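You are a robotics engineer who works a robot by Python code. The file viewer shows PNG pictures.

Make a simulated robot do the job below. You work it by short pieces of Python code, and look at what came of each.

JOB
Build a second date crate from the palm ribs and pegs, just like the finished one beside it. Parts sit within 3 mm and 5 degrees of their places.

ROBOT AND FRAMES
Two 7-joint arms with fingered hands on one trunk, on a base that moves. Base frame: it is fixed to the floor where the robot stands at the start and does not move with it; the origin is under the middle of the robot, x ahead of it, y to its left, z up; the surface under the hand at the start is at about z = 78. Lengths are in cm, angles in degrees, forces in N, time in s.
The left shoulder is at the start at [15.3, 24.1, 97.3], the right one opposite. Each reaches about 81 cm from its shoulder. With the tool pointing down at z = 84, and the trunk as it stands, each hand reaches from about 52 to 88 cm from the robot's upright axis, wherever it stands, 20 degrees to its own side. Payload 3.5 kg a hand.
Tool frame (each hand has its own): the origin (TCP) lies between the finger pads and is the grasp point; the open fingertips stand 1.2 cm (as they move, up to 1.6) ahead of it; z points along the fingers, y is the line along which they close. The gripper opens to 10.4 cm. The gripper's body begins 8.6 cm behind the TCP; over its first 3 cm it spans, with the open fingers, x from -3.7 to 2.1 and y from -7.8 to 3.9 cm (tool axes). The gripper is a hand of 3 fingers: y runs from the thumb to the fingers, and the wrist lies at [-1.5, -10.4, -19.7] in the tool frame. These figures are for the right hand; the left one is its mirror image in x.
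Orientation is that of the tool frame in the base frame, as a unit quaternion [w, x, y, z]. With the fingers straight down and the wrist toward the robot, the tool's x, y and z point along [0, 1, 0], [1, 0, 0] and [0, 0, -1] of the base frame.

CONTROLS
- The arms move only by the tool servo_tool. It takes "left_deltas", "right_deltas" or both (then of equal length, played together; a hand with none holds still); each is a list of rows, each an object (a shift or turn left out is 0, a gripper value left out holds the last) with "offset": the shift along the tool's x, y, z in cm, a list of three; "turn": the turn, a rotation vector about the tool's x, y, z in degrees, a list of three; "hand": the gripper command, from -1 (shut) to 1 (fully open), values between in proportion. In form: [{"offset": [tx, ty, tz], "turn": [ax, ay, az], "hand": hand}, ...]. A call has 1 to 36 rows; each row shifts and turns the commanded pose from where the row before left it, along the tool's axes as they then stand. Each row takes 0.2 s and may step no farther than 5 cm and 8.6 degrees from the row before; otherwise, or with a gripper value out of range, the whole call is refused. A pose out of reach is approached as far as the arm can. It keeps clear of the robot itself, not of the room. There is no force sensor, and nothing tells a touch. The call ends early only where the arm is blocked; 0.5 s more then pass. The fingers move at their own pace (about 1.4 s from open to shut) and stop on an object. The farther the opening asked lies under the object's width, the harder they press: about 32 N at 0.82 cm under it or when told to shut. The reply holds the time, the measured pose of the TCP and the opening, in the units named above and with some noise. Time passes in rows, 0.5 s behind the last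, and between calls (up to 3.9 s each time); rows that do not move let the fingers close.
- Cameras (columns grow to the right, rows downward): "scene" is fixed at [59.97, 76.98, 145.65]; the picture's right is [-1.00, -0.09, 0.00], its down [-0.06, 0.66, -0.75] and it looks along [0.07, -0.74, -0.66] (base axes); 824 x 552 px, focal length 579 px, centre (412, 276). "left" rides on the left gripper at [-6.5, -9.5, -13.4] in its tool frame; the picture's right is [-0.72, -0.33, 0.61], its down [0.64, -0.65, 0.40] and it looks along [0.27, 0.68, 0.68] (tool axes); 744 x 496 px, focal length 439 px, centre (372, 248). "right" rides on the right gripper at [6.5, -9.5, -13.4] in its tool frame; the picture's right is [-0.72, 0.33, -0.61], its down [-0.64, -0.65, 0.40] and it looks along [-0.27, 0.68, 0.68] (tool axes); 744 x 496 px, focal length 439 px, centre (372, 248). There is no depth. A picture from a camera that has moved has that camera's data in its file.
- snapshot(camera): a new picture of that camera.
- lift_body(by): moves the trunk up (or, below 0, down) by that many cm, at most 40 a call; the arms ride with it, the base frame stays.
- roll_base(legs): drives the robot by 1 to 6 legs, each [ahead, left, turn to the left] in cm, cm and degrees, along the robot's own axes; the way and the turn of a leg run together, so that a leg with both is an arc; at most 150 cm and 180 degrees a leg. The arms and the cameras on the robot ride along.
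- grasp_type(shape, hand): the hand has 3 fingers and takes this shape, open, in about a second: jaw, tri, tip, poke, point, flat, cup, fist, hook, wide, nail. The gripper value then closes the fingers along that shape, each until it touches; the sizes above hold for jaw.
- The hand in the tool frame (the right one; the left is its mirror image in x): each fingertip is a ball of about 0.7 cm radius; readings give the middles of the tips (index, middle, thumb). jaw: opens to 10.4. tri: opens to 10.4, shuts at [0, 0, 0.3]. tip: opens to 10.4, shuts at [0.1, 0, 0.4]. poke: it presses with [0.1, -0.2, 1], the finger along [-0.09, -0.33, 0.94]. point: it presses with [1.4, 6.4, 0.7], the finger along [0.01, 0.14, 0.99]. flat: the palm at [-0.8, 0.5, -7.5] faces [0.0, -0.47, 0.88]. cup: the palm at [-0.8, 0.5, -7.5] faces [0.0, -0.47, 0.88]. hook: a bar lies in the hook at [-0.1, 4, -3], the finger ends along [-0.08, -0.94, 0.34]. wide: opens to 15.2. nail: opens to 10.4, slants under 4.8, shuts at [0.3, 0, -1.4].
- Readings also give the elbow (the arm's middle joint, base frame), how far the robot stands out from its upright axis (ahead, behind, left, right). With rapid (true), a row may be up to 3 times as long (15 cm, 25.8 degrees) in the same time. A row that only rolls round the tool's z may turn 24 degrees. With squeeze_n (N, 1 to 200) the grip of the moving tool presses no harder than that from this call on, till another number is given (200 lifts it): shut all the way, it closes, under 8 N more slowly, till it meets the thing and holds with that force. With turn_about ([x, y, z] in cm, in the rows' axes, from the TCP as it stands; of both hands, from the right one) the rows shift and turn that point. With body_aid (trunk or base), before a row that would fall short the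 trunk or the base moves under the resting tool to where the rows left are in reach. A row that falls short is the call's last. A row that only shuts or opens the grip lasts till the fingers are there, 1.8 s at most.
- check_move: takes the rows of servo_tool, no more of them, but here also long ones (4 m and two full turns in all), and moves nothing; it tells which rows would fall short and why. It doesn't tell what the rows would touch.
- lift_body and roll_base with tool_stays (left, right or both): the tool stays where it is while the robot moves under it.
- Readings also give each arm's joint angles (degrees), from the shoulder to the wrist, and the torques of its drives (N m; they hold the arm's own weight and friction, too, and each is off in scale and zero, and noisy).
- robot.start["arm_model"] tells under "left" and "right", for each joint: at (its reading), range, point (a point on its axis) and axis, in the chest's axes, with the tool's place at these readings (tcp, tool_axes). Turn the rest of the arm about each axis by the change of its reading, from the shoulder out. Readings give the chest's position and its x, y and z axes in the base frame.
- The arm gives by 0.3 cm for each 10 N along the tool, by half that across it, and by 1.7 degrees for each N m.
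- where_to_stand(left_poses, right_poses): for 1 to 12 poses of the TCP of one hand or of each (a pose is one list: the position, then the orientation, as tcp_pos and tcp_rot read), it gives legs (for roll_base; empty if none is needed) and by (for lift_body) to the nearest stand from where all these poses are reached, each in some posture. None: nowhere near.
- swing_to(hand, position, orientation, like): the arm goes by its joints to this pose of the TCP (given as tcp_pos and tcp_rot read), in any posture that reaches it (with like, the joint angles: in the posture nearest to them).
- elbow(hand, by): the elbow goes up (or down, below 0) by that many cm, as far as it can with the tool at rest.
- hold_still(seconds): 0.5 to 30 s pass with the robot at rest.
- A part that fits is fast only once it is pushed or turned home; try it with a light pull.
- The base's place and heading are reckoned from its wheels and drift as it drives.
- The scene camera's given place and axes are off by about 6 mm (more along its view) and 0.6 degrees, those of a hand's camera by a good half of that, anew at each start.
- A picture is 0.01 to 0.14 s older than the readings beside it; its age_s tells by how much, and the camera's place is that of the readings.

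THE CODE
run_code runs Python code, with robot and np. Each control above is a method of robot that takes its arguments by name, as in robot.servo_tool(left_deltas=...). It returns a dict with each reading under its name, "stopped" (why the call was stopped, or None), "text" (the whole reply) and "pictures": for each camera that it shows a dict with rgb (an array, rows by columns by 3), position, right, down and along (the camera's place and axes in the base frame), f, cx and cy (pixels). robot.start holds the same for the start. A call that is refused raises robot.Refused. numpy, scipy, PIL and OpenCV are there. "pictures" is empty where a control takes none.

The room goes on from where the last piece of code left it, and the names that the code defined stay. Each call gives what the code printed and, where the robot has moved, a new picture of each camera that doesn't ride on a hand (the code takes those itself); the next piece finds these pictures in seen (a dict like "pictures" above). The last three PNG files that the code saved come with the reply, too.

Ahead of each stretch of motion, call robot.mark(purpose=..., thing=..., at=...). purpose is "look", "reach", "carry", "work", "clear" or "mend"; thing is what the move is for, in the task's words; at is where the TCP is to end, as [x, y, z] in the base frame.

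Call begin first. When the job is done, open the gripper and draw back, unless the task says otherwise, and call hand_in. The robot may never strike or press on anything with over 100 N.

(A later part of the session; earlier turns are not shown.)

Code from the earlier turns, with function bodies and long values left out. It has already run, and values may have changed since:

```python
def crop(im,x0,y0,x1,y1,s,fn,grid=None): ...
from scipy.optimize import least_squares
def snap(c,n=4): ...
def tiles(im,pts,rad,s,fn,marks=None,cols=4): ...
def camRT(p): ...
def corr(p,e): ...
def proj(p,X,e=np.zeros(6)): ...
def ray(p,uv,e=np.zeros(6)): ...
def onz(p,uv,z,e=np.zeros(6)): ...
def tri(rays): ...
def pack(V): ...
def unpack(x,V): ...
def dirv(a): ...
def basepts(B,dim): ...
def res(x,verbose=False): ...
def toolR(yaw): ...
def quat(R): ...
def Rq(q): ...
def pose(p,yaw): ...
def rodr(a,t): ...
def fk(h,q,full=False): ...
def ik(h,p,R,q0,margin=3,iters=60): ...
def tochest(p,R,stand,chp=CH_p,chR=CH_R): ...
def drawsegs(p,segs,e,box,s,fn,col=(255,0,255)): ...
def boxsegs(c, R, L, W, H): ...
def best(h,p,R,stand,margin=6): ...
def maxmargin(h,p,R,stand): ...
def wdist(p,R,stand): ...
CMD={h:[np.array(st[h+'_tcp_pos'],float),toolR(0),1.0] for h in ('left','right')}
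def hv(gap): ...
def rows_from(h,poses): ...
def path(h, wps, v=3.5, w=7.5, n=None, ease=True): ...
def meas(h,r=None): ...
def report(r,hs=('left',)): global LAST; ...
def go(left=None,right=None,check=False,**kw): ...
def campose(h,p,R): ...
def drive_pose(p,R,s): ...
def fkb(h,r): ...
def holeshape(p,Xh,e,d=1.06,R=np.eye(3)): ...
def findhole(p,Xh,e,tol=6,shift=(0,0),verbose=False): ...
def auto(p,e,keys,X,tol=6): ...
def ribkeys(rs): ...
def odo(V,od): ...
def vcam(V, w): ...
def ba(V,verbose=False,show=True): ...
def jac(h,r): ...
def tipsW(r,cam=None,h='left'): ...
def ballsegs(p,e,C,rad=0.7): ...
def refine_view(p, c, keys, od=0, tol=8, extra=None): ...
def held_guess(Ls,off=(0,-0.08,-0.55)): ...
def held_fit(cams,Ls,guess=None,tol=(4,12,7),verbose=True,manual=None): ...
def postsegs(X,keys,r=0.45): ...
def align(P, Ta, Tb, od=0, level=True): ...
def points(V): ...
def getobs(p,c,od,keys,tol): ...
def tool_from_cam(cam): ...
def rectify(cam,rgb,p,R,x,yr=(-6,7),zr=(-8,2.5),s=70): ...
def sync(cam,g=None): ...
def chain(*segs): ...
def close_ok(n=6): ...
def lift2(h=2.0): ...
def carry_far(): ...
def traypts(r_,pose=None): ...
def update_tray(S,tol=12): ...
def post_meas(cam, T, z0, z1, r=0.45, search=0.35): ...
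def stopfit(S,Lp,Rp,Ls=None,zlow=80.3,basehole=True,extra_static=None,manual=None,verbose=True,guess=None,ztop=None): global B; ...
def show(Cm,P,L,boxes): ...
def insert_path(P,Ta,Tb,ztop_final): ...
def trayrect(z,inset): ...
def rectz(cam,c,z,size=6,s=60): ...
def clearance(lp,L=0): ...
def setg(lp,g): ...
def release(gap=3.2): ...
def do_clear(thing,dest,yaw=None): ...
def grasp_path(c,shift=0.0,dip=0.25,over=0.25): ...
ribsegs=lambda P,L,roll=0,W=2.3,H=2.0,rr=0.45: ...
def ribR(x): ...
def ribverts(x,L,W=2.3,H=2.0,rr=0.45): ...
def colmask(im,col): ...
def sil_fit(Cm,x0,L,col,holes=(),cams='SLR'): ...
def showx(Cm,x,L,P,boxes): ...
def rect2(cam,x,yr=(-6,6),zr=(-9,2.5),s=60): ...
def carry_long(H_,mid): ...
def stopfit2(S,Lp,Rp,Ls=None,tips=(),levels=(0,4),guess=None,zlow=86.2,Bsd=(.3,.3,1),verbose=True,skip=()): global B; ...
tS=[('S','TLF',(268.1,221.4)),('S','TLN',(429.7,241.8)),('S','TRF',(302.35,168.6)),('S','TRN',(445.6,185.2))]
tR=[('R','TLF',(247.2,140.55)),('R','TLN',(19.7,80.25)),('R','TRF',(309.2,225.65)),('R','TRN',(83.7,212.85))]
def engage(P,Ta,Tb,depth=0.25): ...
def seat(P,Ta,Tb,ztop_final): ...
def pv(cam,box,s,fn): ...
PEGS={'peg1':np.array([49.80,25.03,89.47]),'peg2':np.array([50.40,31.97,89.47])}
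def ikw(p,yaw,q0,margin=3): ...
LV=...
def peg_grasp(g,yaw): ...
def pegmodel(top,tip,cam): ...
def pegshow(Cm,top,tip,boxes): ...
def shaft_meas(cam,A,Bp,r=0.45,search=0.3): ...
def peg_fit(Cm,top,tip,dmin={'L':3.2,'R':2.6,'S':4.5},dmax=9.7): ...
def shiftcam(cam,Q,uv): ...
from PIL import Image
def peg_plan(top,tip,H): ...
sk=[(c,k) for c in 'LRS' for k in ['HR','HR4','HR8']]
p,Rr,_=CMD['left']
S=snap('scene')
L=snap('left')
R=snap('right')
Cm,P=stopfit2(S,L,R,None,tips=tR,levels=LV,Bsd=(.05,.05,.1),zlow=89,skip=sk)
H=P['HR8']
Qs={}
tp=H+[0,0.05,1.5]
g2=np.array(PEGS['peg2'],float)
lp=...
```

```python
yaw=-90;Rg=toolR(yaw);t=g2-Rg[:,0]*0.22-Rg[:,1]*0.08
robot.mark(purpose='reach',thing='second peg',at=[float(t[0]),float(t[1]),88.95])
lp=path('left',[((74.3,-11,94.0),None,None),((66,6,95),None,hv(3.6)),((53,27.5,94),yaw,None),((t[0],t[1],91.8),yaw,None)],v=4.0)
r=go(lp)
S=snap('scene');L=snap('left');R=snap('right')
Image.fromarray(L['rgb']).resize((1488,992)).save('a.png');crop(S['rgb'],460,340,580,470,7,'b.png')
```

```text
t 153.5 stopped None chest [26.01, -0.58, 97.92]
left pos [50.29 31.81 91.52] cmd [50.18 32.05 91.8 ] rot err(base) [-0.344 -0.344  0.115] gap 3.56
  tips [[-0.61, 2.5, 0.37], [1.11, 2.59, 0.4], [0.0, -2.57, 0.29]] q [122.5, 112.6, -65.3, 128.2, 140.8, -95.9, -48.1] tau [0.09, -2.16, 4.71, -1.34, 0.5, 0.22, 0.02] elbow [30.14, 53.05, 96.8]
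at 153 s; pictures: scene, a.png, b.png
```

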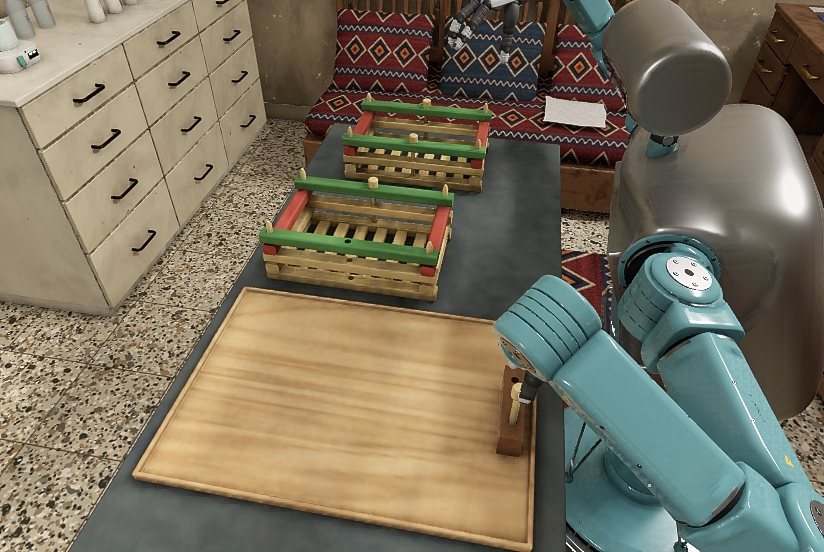

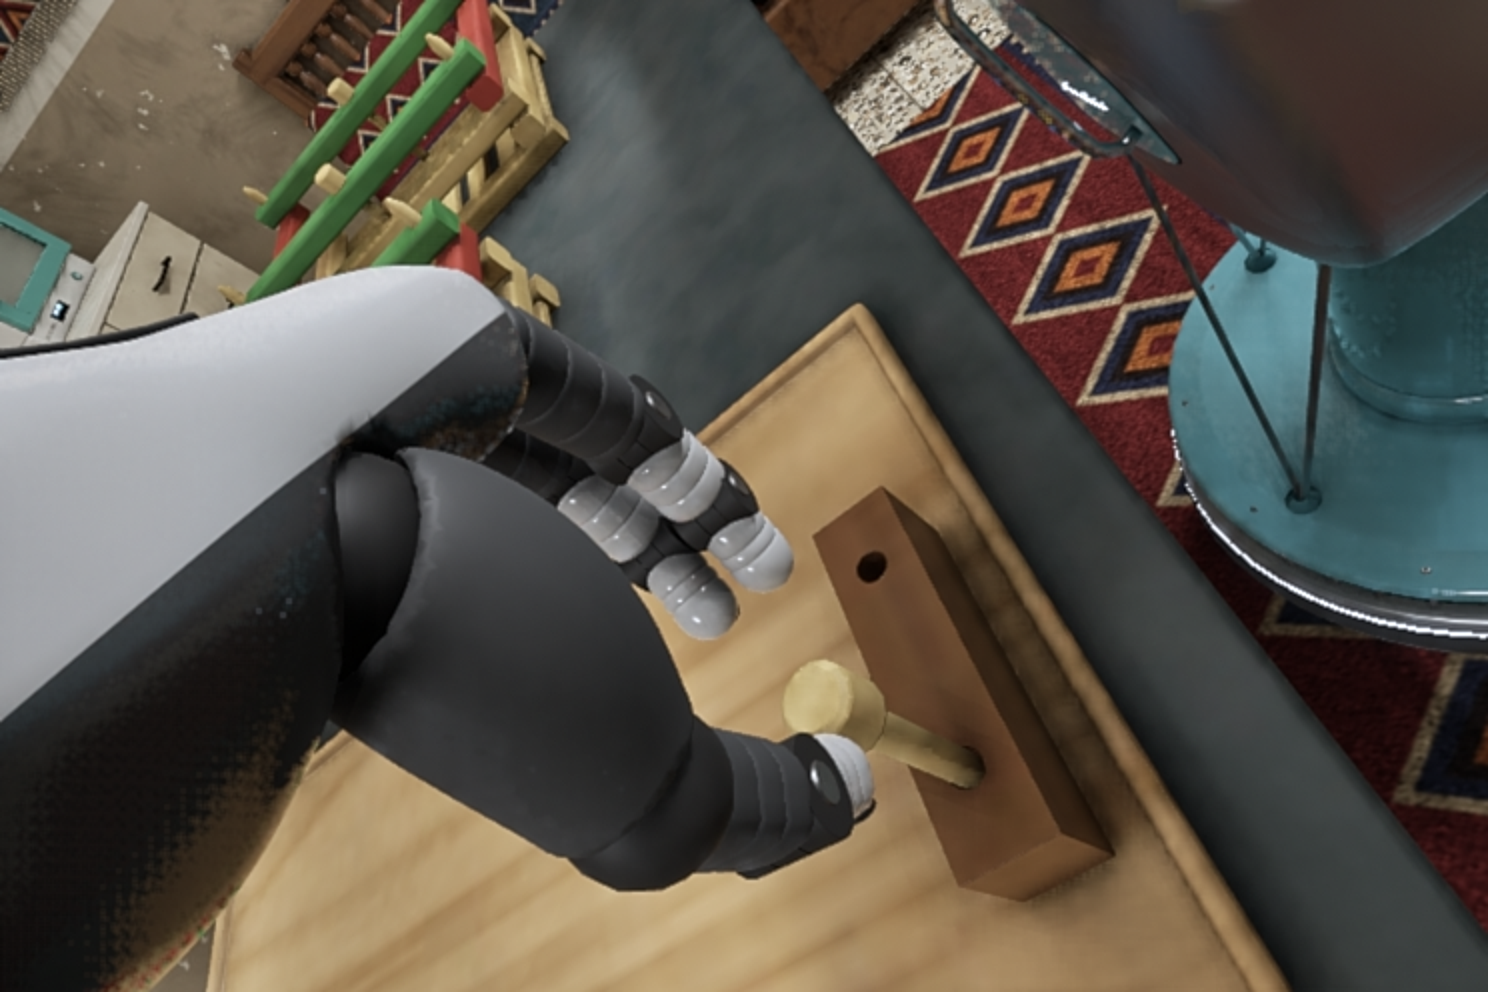

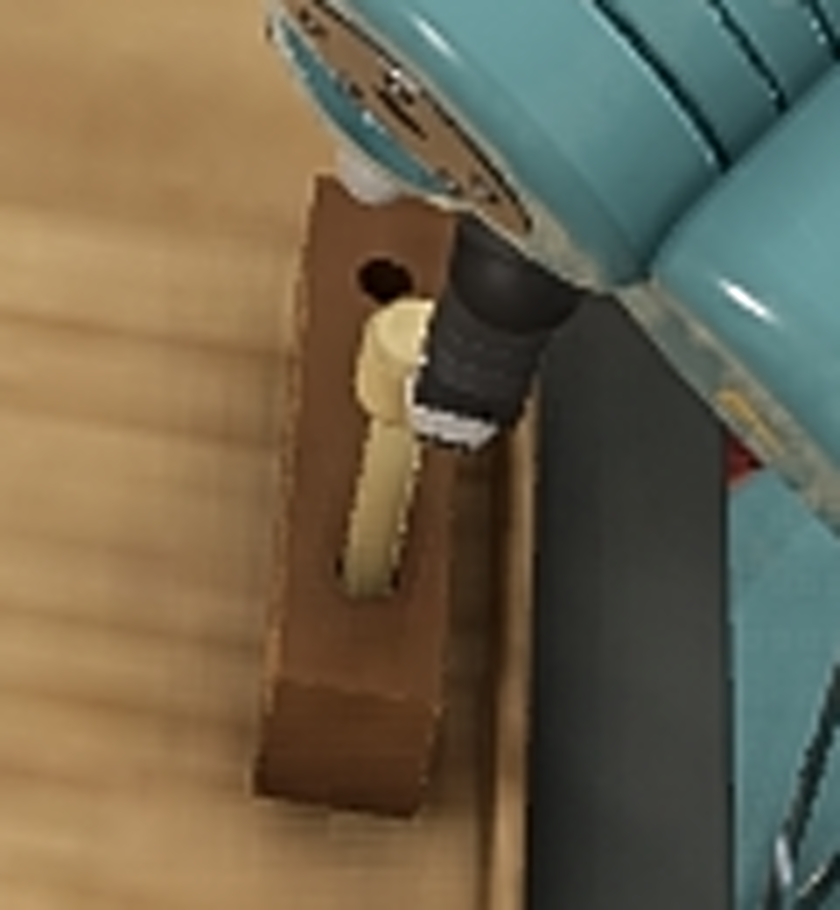

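```python
Cm,P=stopfit2(S,L,R,None,tips=tS+tR,levels=LV,Bsd=(.05,.05,.1),zlow=89,skip=sk)
print(tool_from_cam(Cm['L']))
pegshow(Cm,g2,g2-[0,0,10.8],{'L':((370,250,530,420),7),'S':((480,350,560,450),10)})
```

```text
S TLF [ 0.01 -0.03]; S TLN [0.08 0.2 ]; S TRF [-0.06  0.21]; S TRN [ 0.07 -0.11]; R TLF [-0.06 -0.26]; R TLN [ 0.21 -0.15]; R TRF [-0.08  0.09]; R TRN [ 0.11 -0.33]; S HL [ 0.02 -0.06]; S HL4 [0.   0.01]; S HL8 [ 0.01 -0.05]; R HL [-0.02  0.01]; R HL4 [0.   0.06]; R HL8 [-0.04  0.04]; 
nL [0. 0. 0. 0. 0. 0.] nR [ 0.099  0.11   0.083  0.065  0.002 -0.009]
base [76.021 -4.994 -5.438] d [ 0.004 -0.004 -0.003] sd [0.017 0.023 0.065] upper [('L', 4), ('L', 8), ('R', 4), ('R', 8)] [-0.005  0.044  0.039  0.041  0.     0.     0.     0.   ]
(array([50.004, 31.808, 91.477]), array([[ 1.   ,  0.002,  0.004],
       [ 0.002, -1.   , -0.006],
       [ 0.004,  0.006, -1.   ]]))
at 153 s; pictures: a.png, b.png
```

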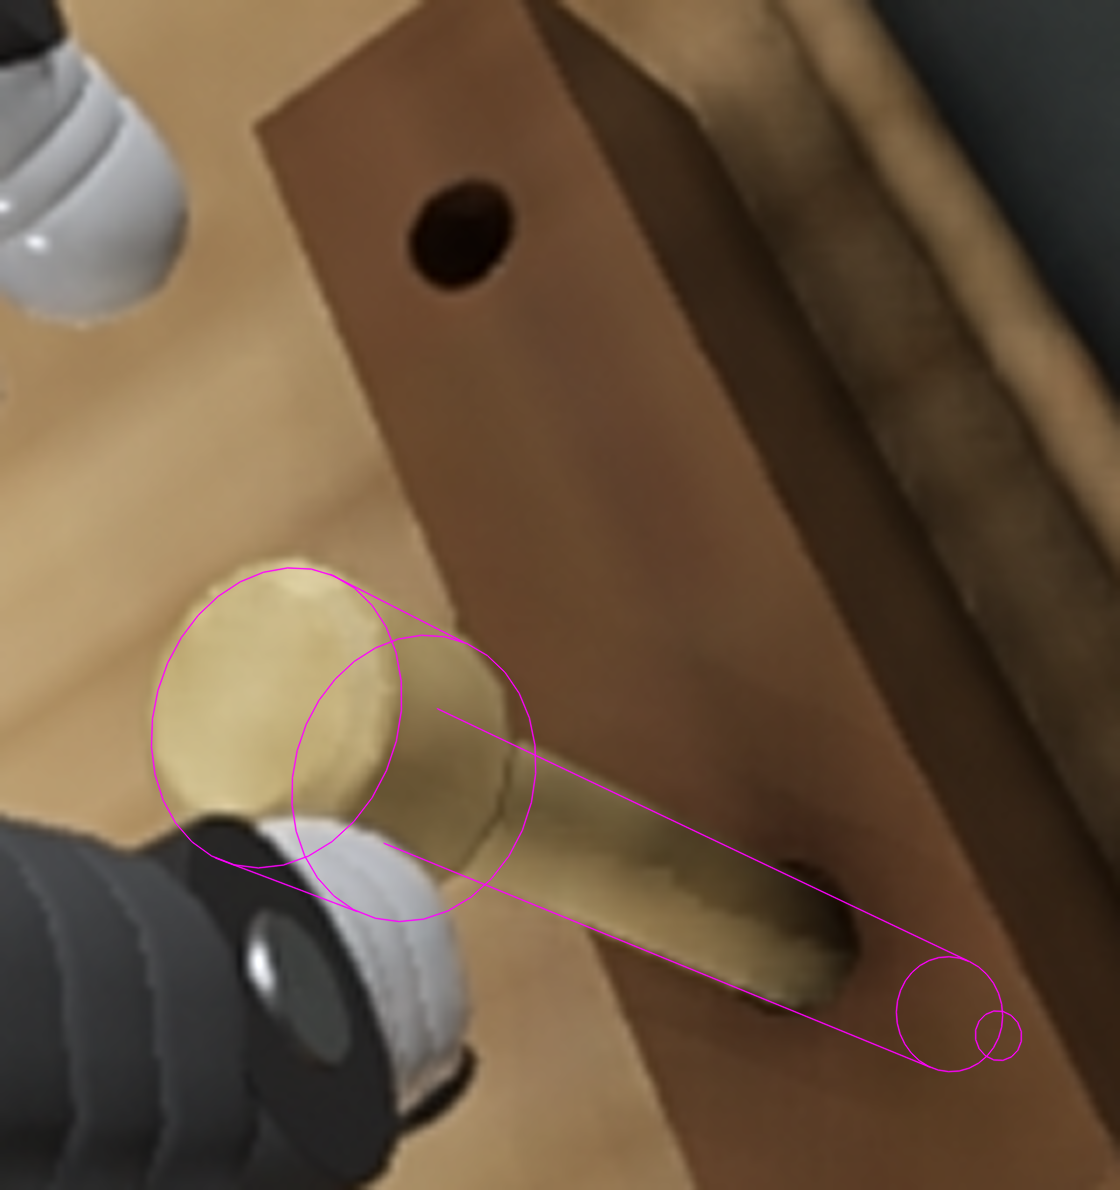

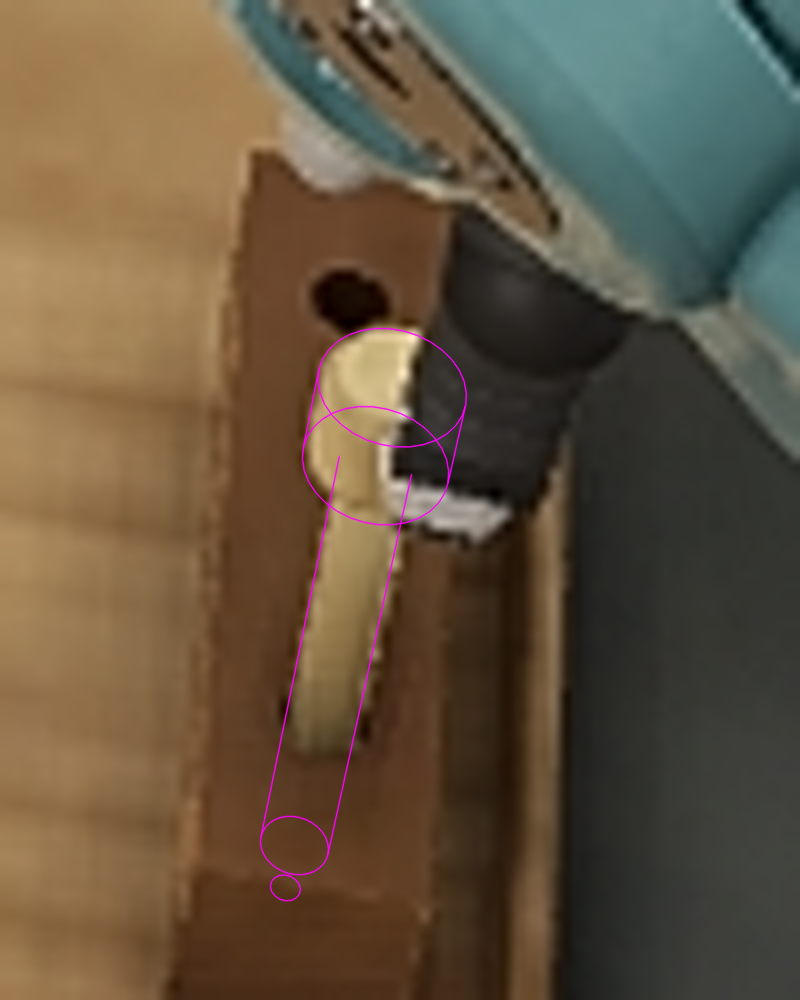

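```python
sync(Cm['L'])
g2b=g2+[0.0,-0.06,0.05]
lp=peg_grasp(g2b,-90)
r=go(lp)
p,Rr,_=CMD['left']
r=go([(p,Rr,-1.0)],squeeze_n=6)
S=snap('scene');L=snap('left')
crop(L['rgb'],300,230,540,430,5,'a.png');crop(S['rgb'],460,340,580,470,7,'b.png')
```

```text
sync dp [-0.176 -0.242 -0.323] dr [-0.319 -0.213  0.129]
t 154.9 stopped None chest [26.0, -0.53, 97.98]
left pos [50.4  31.93 89.07] cmd [50.18 31.99 89.  ] rot err(base) [0.115 0.458 0.115] gap 3.56
  tips [[-0.61, 2.5, 0.37], [1.11, 2.59, 0.4], [0.0, -2.57, 0.29]] q [123.3, 114.4, -71.3, 130.0, 137.3, -93.8, -51.2] tau [-0.49, -2.15, 5.2, -0.96, 0.59, 0.21, 0.02] elbow [28.99, 52.6, 96.11]
t 156.4 stopped None chest [25.99, -0.53, 97.98]
left pos [50.39 31.91 89.09] cmd [50.18 31.99 89.  ] rot err(base) [0.115 0.458 0.115] gap 0.9
  tips [[-0.75, 0.87, 0.44], [1.06, 0.89, 0.4], [0.0, -1.72, 0.32]] q [123.3, 114.4, -71.3, 130.0, 137.3, -93.9, -51.1] tau [0.48, -1.57, 4.5, -1.27, 0.5, 0.22, -0.03] elbow [29.12, 52.82, 96.34]
at 156 s; pictures: scene, a.png, b.png
```

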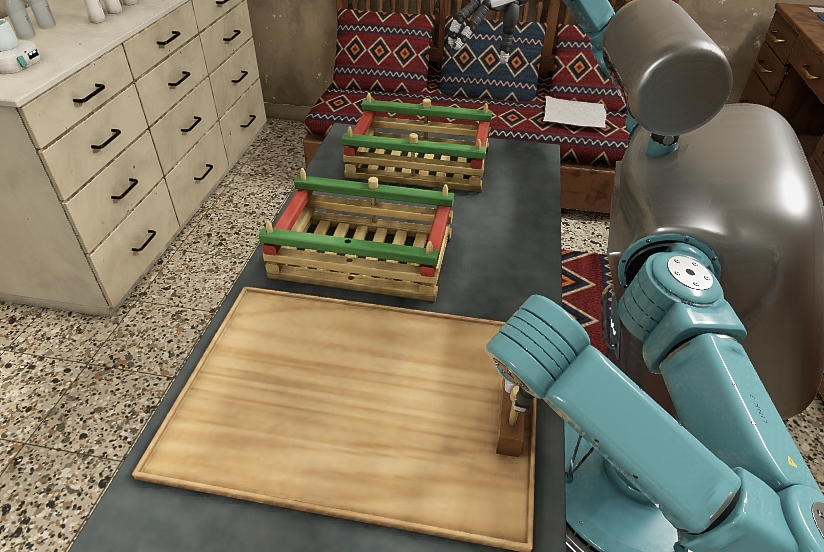

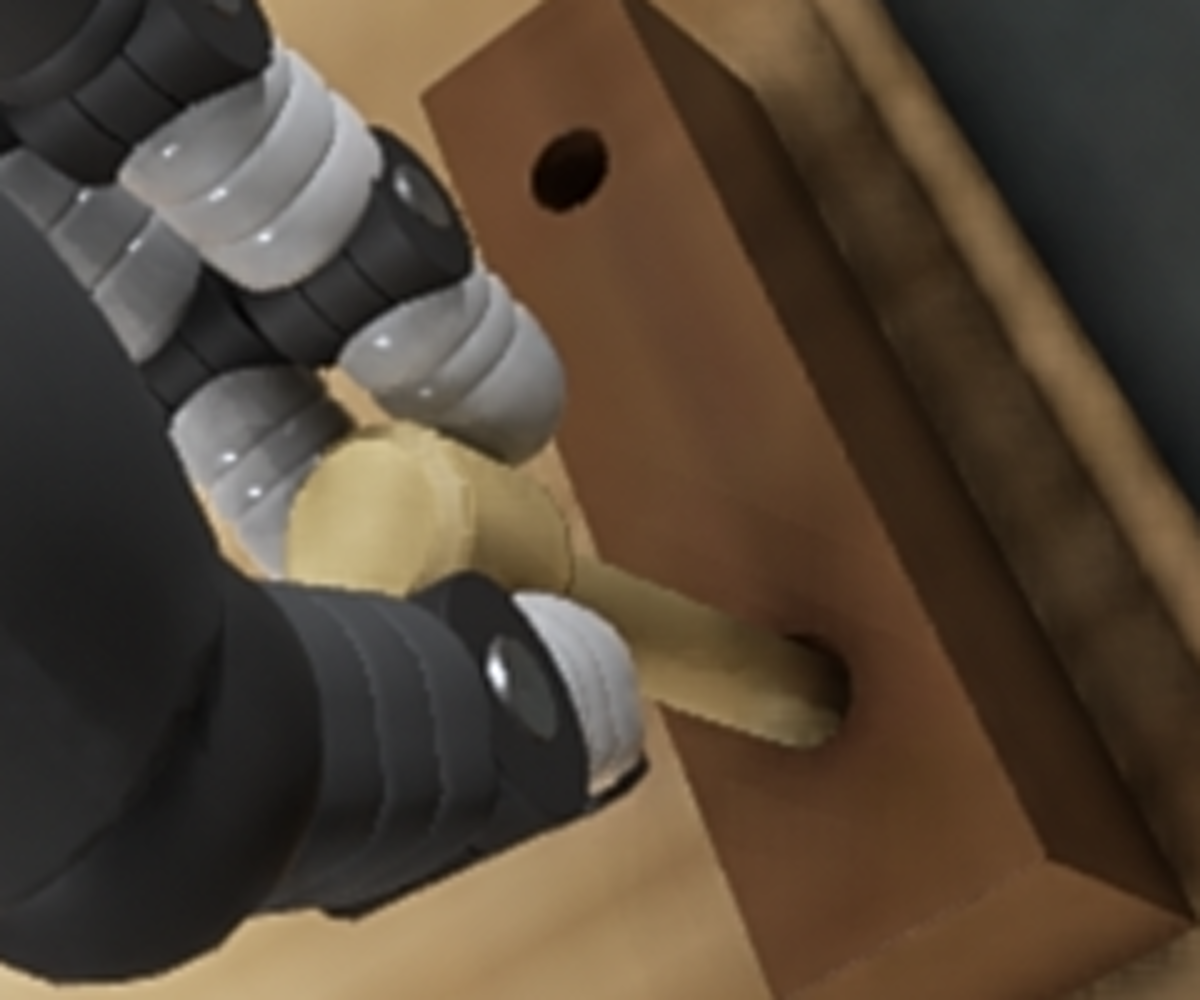

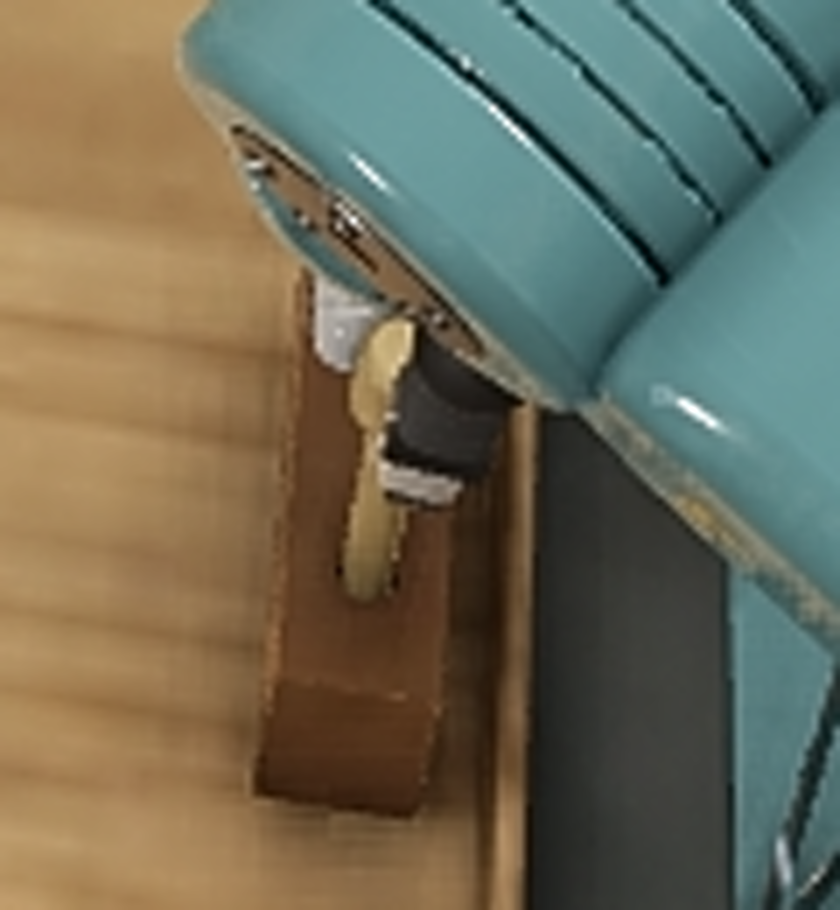

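```python
p,Rr,_=CMD['left'];HL8=P['HL8'].copy()
robot.mark(purpose='carry',thing='second peg',at=[float(HL8[0]-0.2),float(HL8[1]),89.2])
lp=[(p+[0,dy,dz],Rr,-1.0) for dy,dz in ((-0.2,0.3),(-0.28,1.0),(-0.28,2.0),(-0.25,3.2),(-0.2,4.4),(-0.2,5.5),(-0.2,6.3))]
r=go(lp)
S=snap('scene');L=snap('left')
crop(L['rgb'],300,230,580,470,4,'a.png');crop(S['rgb'],460,340,580,470,7,'b.png')
```

```text
t 158.2 stopped None chest [25.99, -0.53, 97.98]
left pos [50.29 31.71 95.35] cmd [50.18 31.79 95.3 ] rot err(base) [0.115 0.458 0.115] gap 0.98
  tips [[-0.75, 0.87, 0.44], [1.07, 0.99, 0.39], [-0.08, -1.62, 0.3]] q [124.1, 106.2, -59.0, 123.5, 143.6, -101.3, -40.7] tau [2.11, -2.53, 4.3, -1.64, 0.58, 0.29, 0.02] elbow [32.84, 53.29, 97.44]
at 158 s; pictures: scene, a.png, b.png
```

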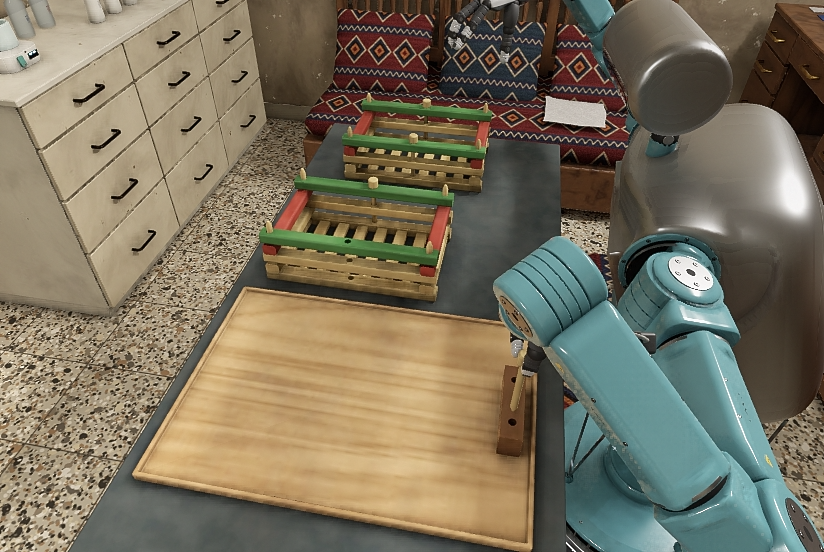

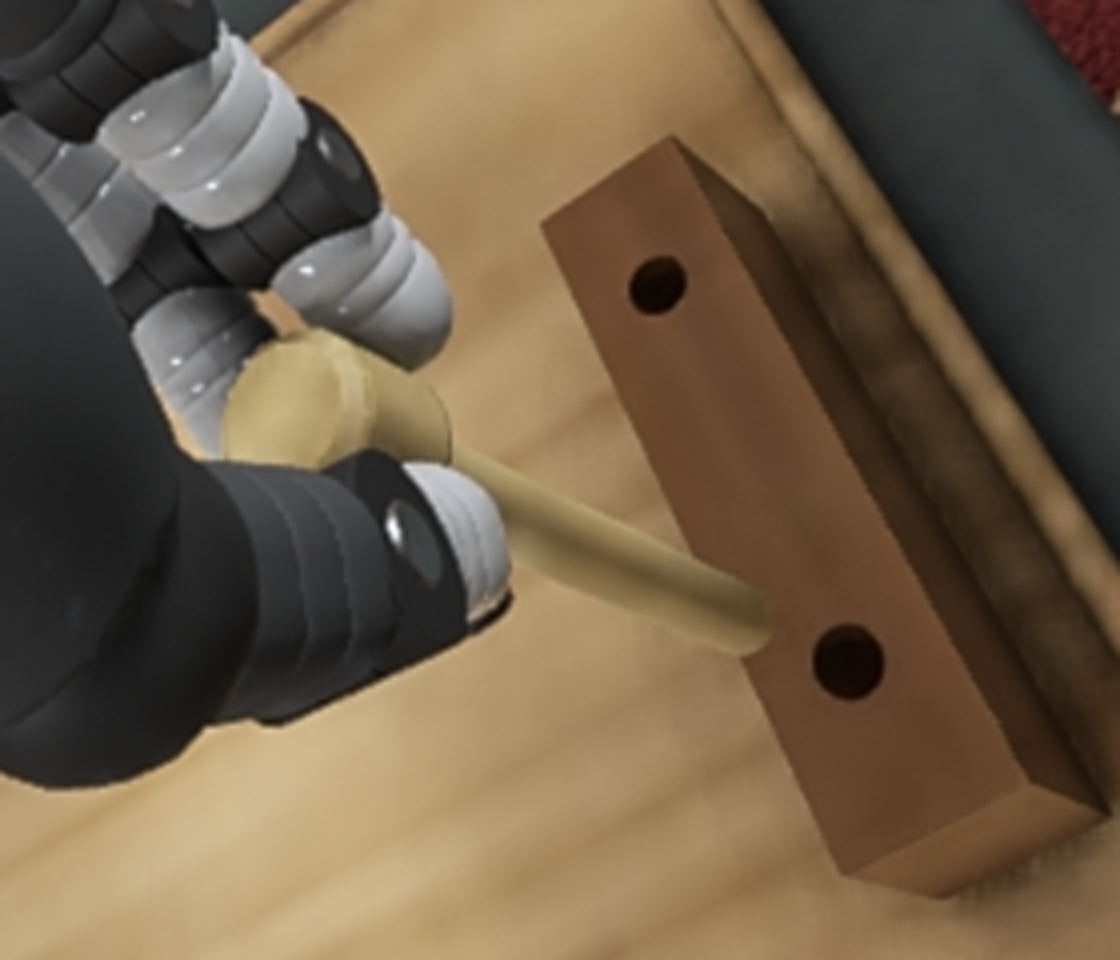

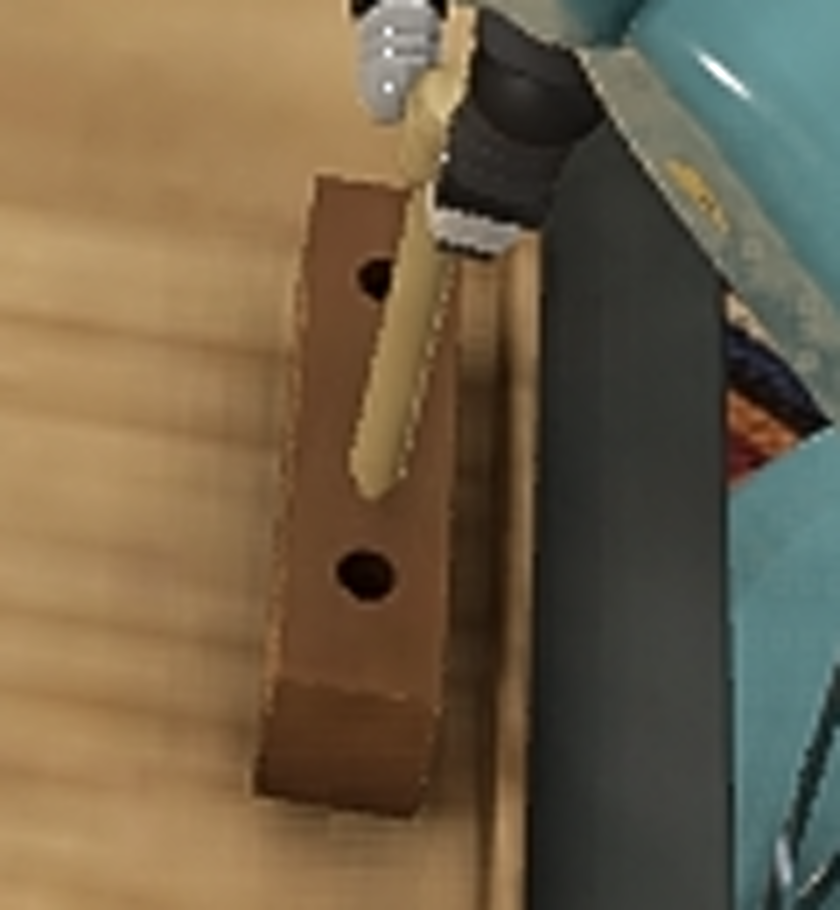

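```python
R=snap('right')
Cm,P=stopfit2(S,L,R,None,tips=tS+tR,levels=LV,Bsd=(.05,.05,.1),zlow=89,skip=sk,verbose=False)
pt,Rt=tool_from_cam(Cm['L'])
def peg_fit2(Cm,top,tip,cams='LS',dmin={'L':3.2,'R':2.6,'S':4.5},dmax=9.5):
    for it in range(3):
        ax=(tip-top)/np.linalg.norm(tip-top);M=[]
        for c in cams:
            ds=np.linspace(dmin[c],dmax,5)
            for a,b in zip(ds[:-1],ds[1:]):
                try: m=shaft_meas(Cm[c],top+ax*a,top+ax*b)
                except Exception as e: m=None
                if m: M.append((c,(a+b)/2)+m)
        def res(x):
            t0=np.r_[x[:2],top[2]];t1=np.r_[x[2:],tip[2]]
            return np.r_[[((t0+(t1-t0)*d/10.8)-Q)@s/{'L':0.03,'R':0.04,'S':0.06}[c] for c,d,s,Q,wd in M],(x-np.r_[top[:2],tip[:2]])/0.4]
        f=least_squares(res,np.r_[top[:2],tip[:2]],loss='soft_l1');top=np.r_[f.x[:2],top[2]];tip=np.r_[f.x[2:],tip[2]]
    print([(c,round(d,1),round(wd,2),round(float(e),1)) for (c,d,s,Q,wd),e in zip(M,f.fun)]);print('sd',np.sqrt(np.diag(np.linalg.inv(f.jac.T@f.jac))))
    return top,tip
top,tip=peg_fit2(Cm,pt+Rt@[0.2,-0.1,-0.52],pt+Rt@[0.2,-0.2,10.28])
print(pt,Rt.T@(top-pt),Rt.T@(tip-pt))
pegshow(Cm,top,tip,{'L':((330,280,540,430),6),'S':((480,330,560,430),10)})
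```

```text
[('L', np.float64(4.0), np.float64(0.94), -4.1), ('L', np.float64(5.6), np.float64(0.94), 2.6), ('L', np.float64(7.1), np.float64(0.92), 0.9), ('L', np.float64(8.7), np.float64(0.86), -0.9), ('S', np.float64(5.1), np.float64(1.0), 0.1), ('S', np.float64(6.4), np.float64(0.98), 0.1), ('S', np.float64(7.6), np.float64(1.0), 0.0), ('S', np.float64(8.9), np.float64(1.0), -0.2)]
sd [0.131 0.288 0.071 0.134]
[50.123 31.748 95.404] [ 0.407 -0.565 -0.521] [ 0.426  0.193 10.278]
at 158 s; pictures: a.png, b.png
```

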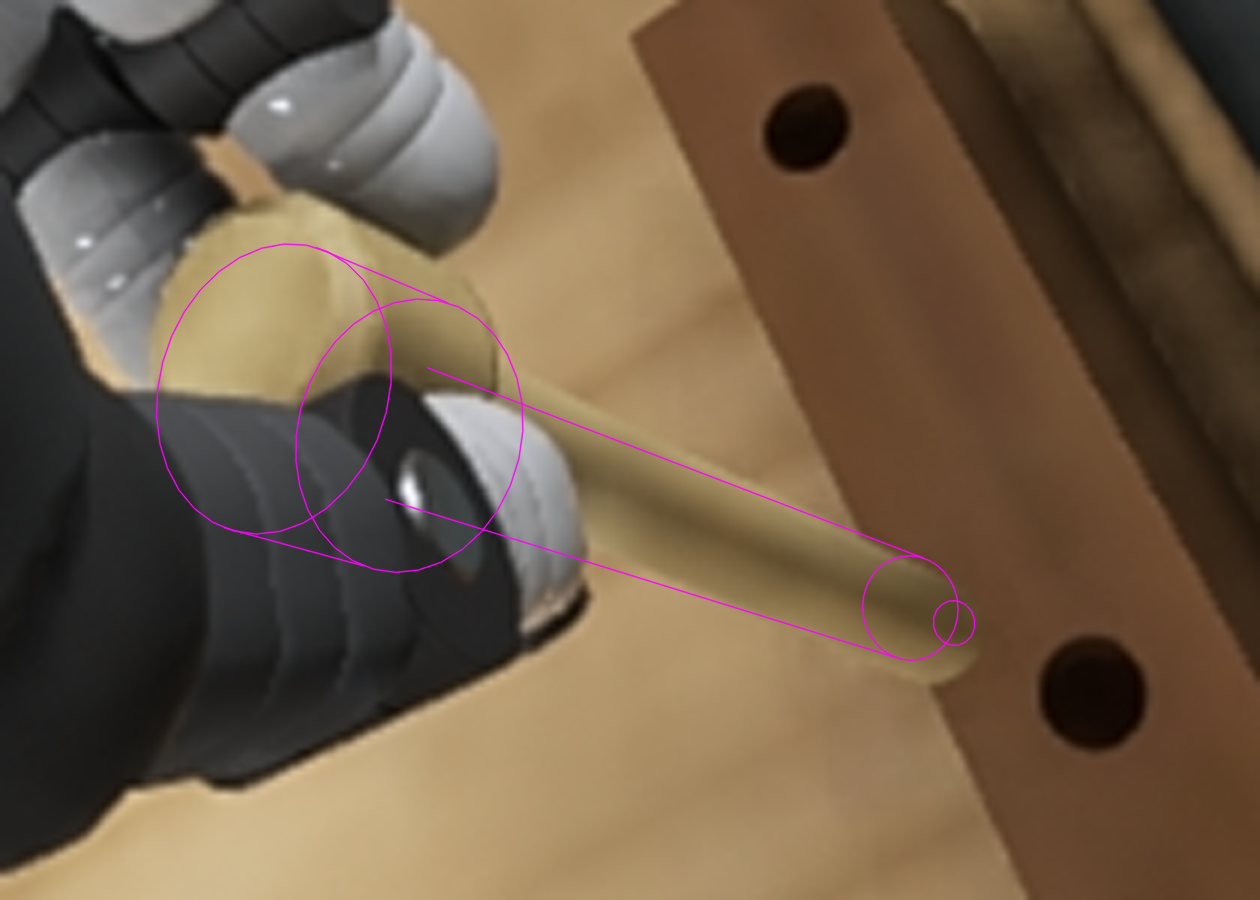

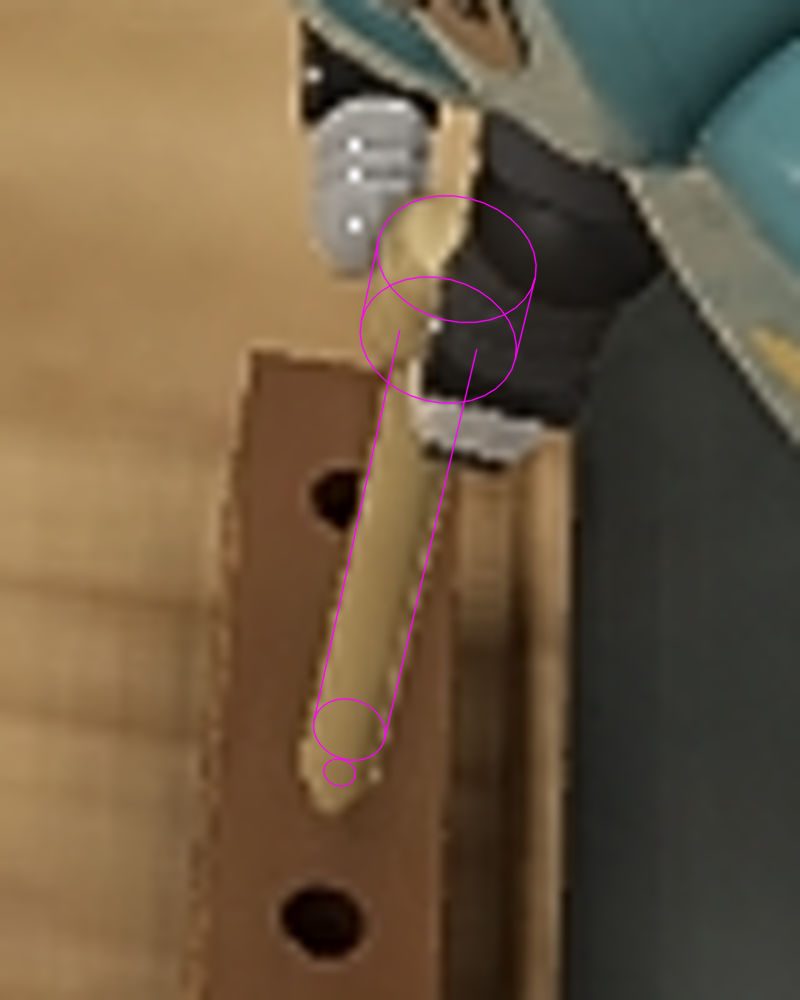

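```python
sync(Cm['L'])
HL8=P['HL8'].copy();Rg=toolR(-90)
tgt=HL8+[0,0,1.1]-Rg@np.array([0.25,-0.2,10.3])
lp=path('left',[((55,26.5,98.8),-90,None),((68,12.5,101.2),None,None),(tgt+[-0.5,0.5,1.2],None,None),(tgt,None,None)],v=3.3)
for q in lp: print(q[0].round(2))
go(lp+[(tgt-[0,0,z],Rg,-1.0) for z in (4,8,10.2)],check=True)
```

```text
sync dp [-0.057 -0.042  0.104] dr [0.066 0.398 0.206]
[50.94 30.87 96.11]
[52.6  29.08 97.47]
[54.49 27.05 98.61]
[56.44 24.94 99.25]
[58.45 22.78 99.82]
[ 60.5   20.57 100.31]
[ 62.57  18.34 100.72]
[ 64.66  16.1  101.01]
[ 66.73  13.86 101.17]
[ 68.82  11.61 101.2 ]
[ 71.1    9.15 101.14]
[ 73.36   6.72 101.  ]
[ 75.3    4.65 100.75]
[ 76.31   3.61 100.3 ]
[76.62  3.31 99.36]
every row is in reach
left fingertips at the last pose, as now bent (base frame): [[76.1, 2.4, 88.8], [77.9, 2.2, 88.8], [76.8, 4.9, 88.9]]
at 158 s; pictures: scene
```

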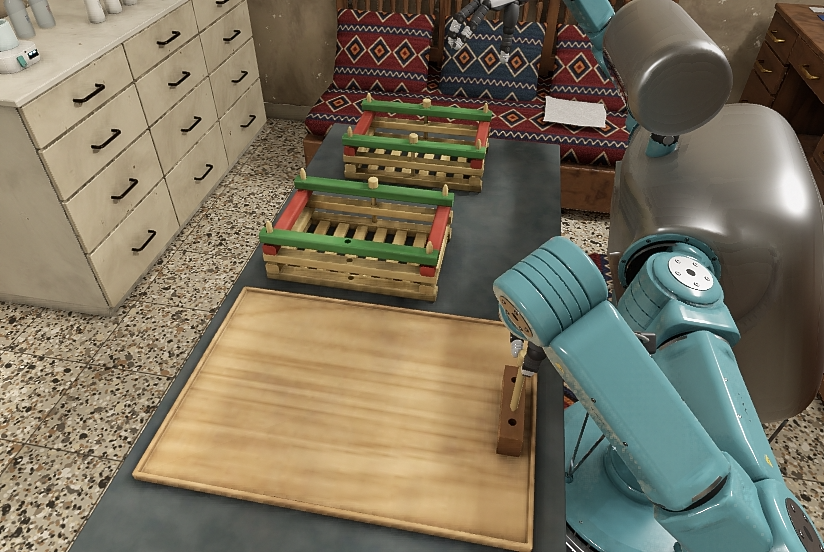

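```python
PEGS.pop('peg2',None)
r=go(lp)
S=snap('scene');L=snap('left');R=snap('right')
Cm,P=stopfit2(S,L,R,None,tips=tR,levels=LV,Bsd=(.05,.05,.1),zlow=89,skip=sk+[('L','HL'),('L','HL4'),('L','HL8')])
pt,Rt=tool_from_cam(Cm['L']);print(pt,P['HL8'],proj(Cm['L'],P['HL8']))
top,tip=pt+Rt@[0.2,-0.1,-0.52],pt+Rt@[0.2,-0.2,10.28]
pegshow(Cm,top,tip,{'L':((330,280,550,440),6),'R':((110,30,260,170),8),'S':((310,170,400,260),10)})
```

```text
t 161.6 stopped None chest [25.98, -0.52, 98.03]
left pos [76.77  3.32 99.25] cmd [76.621  3.306 99.358] rot err(base) [ 0.229  0.    -0.573] gap 0.9
  tips [[-0.63, 0.8, 0.51], [1.15, 0.89, 0.4], [-0.08, -1.62, 0.3]] q [125.6, 31.8, -68.6, 68.5, 113.2, -90.7, -32.8] tau [18.87, -0.19, 5.8, 0.14, 0.45, 0.4, 0.0] elbow [61.16, 30.61, 104.97]
R TLF [-0.01 -0.26]; R TLN [ 0.24 -0.16]; R TRF [-0.03  0.1 ]; R TRN [ 0.12 -0.32]; S HL [ 0.03 -0.06]; S HL4 [ 0.02 -0.  ]; R HL [-0.04 -0.01]; R HL4 [0.01 0.04]; R HL8 [-0.05  0.08]; 
nL [0. 0. 0. 0. 0. 0.] nR [ 0.096  0.101  0.082  0.075  0.01  -0.009]
base [76.017 -4.993 -5.434] d [-0.003  0.001  0.002] sd [0.022 0.028 0.073] upper [('L', 4), ('L', 8), ('R', 4), ('R', 8)] [-0.001  0.044  0.038  0.029  0.     0.     0.     0.   ]
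[76.539  3.359 99.341] [76.86   3.498 87.958] [501.57 390.95]
at 162 s; pictures: scene, a.png, b.png, c.png
```

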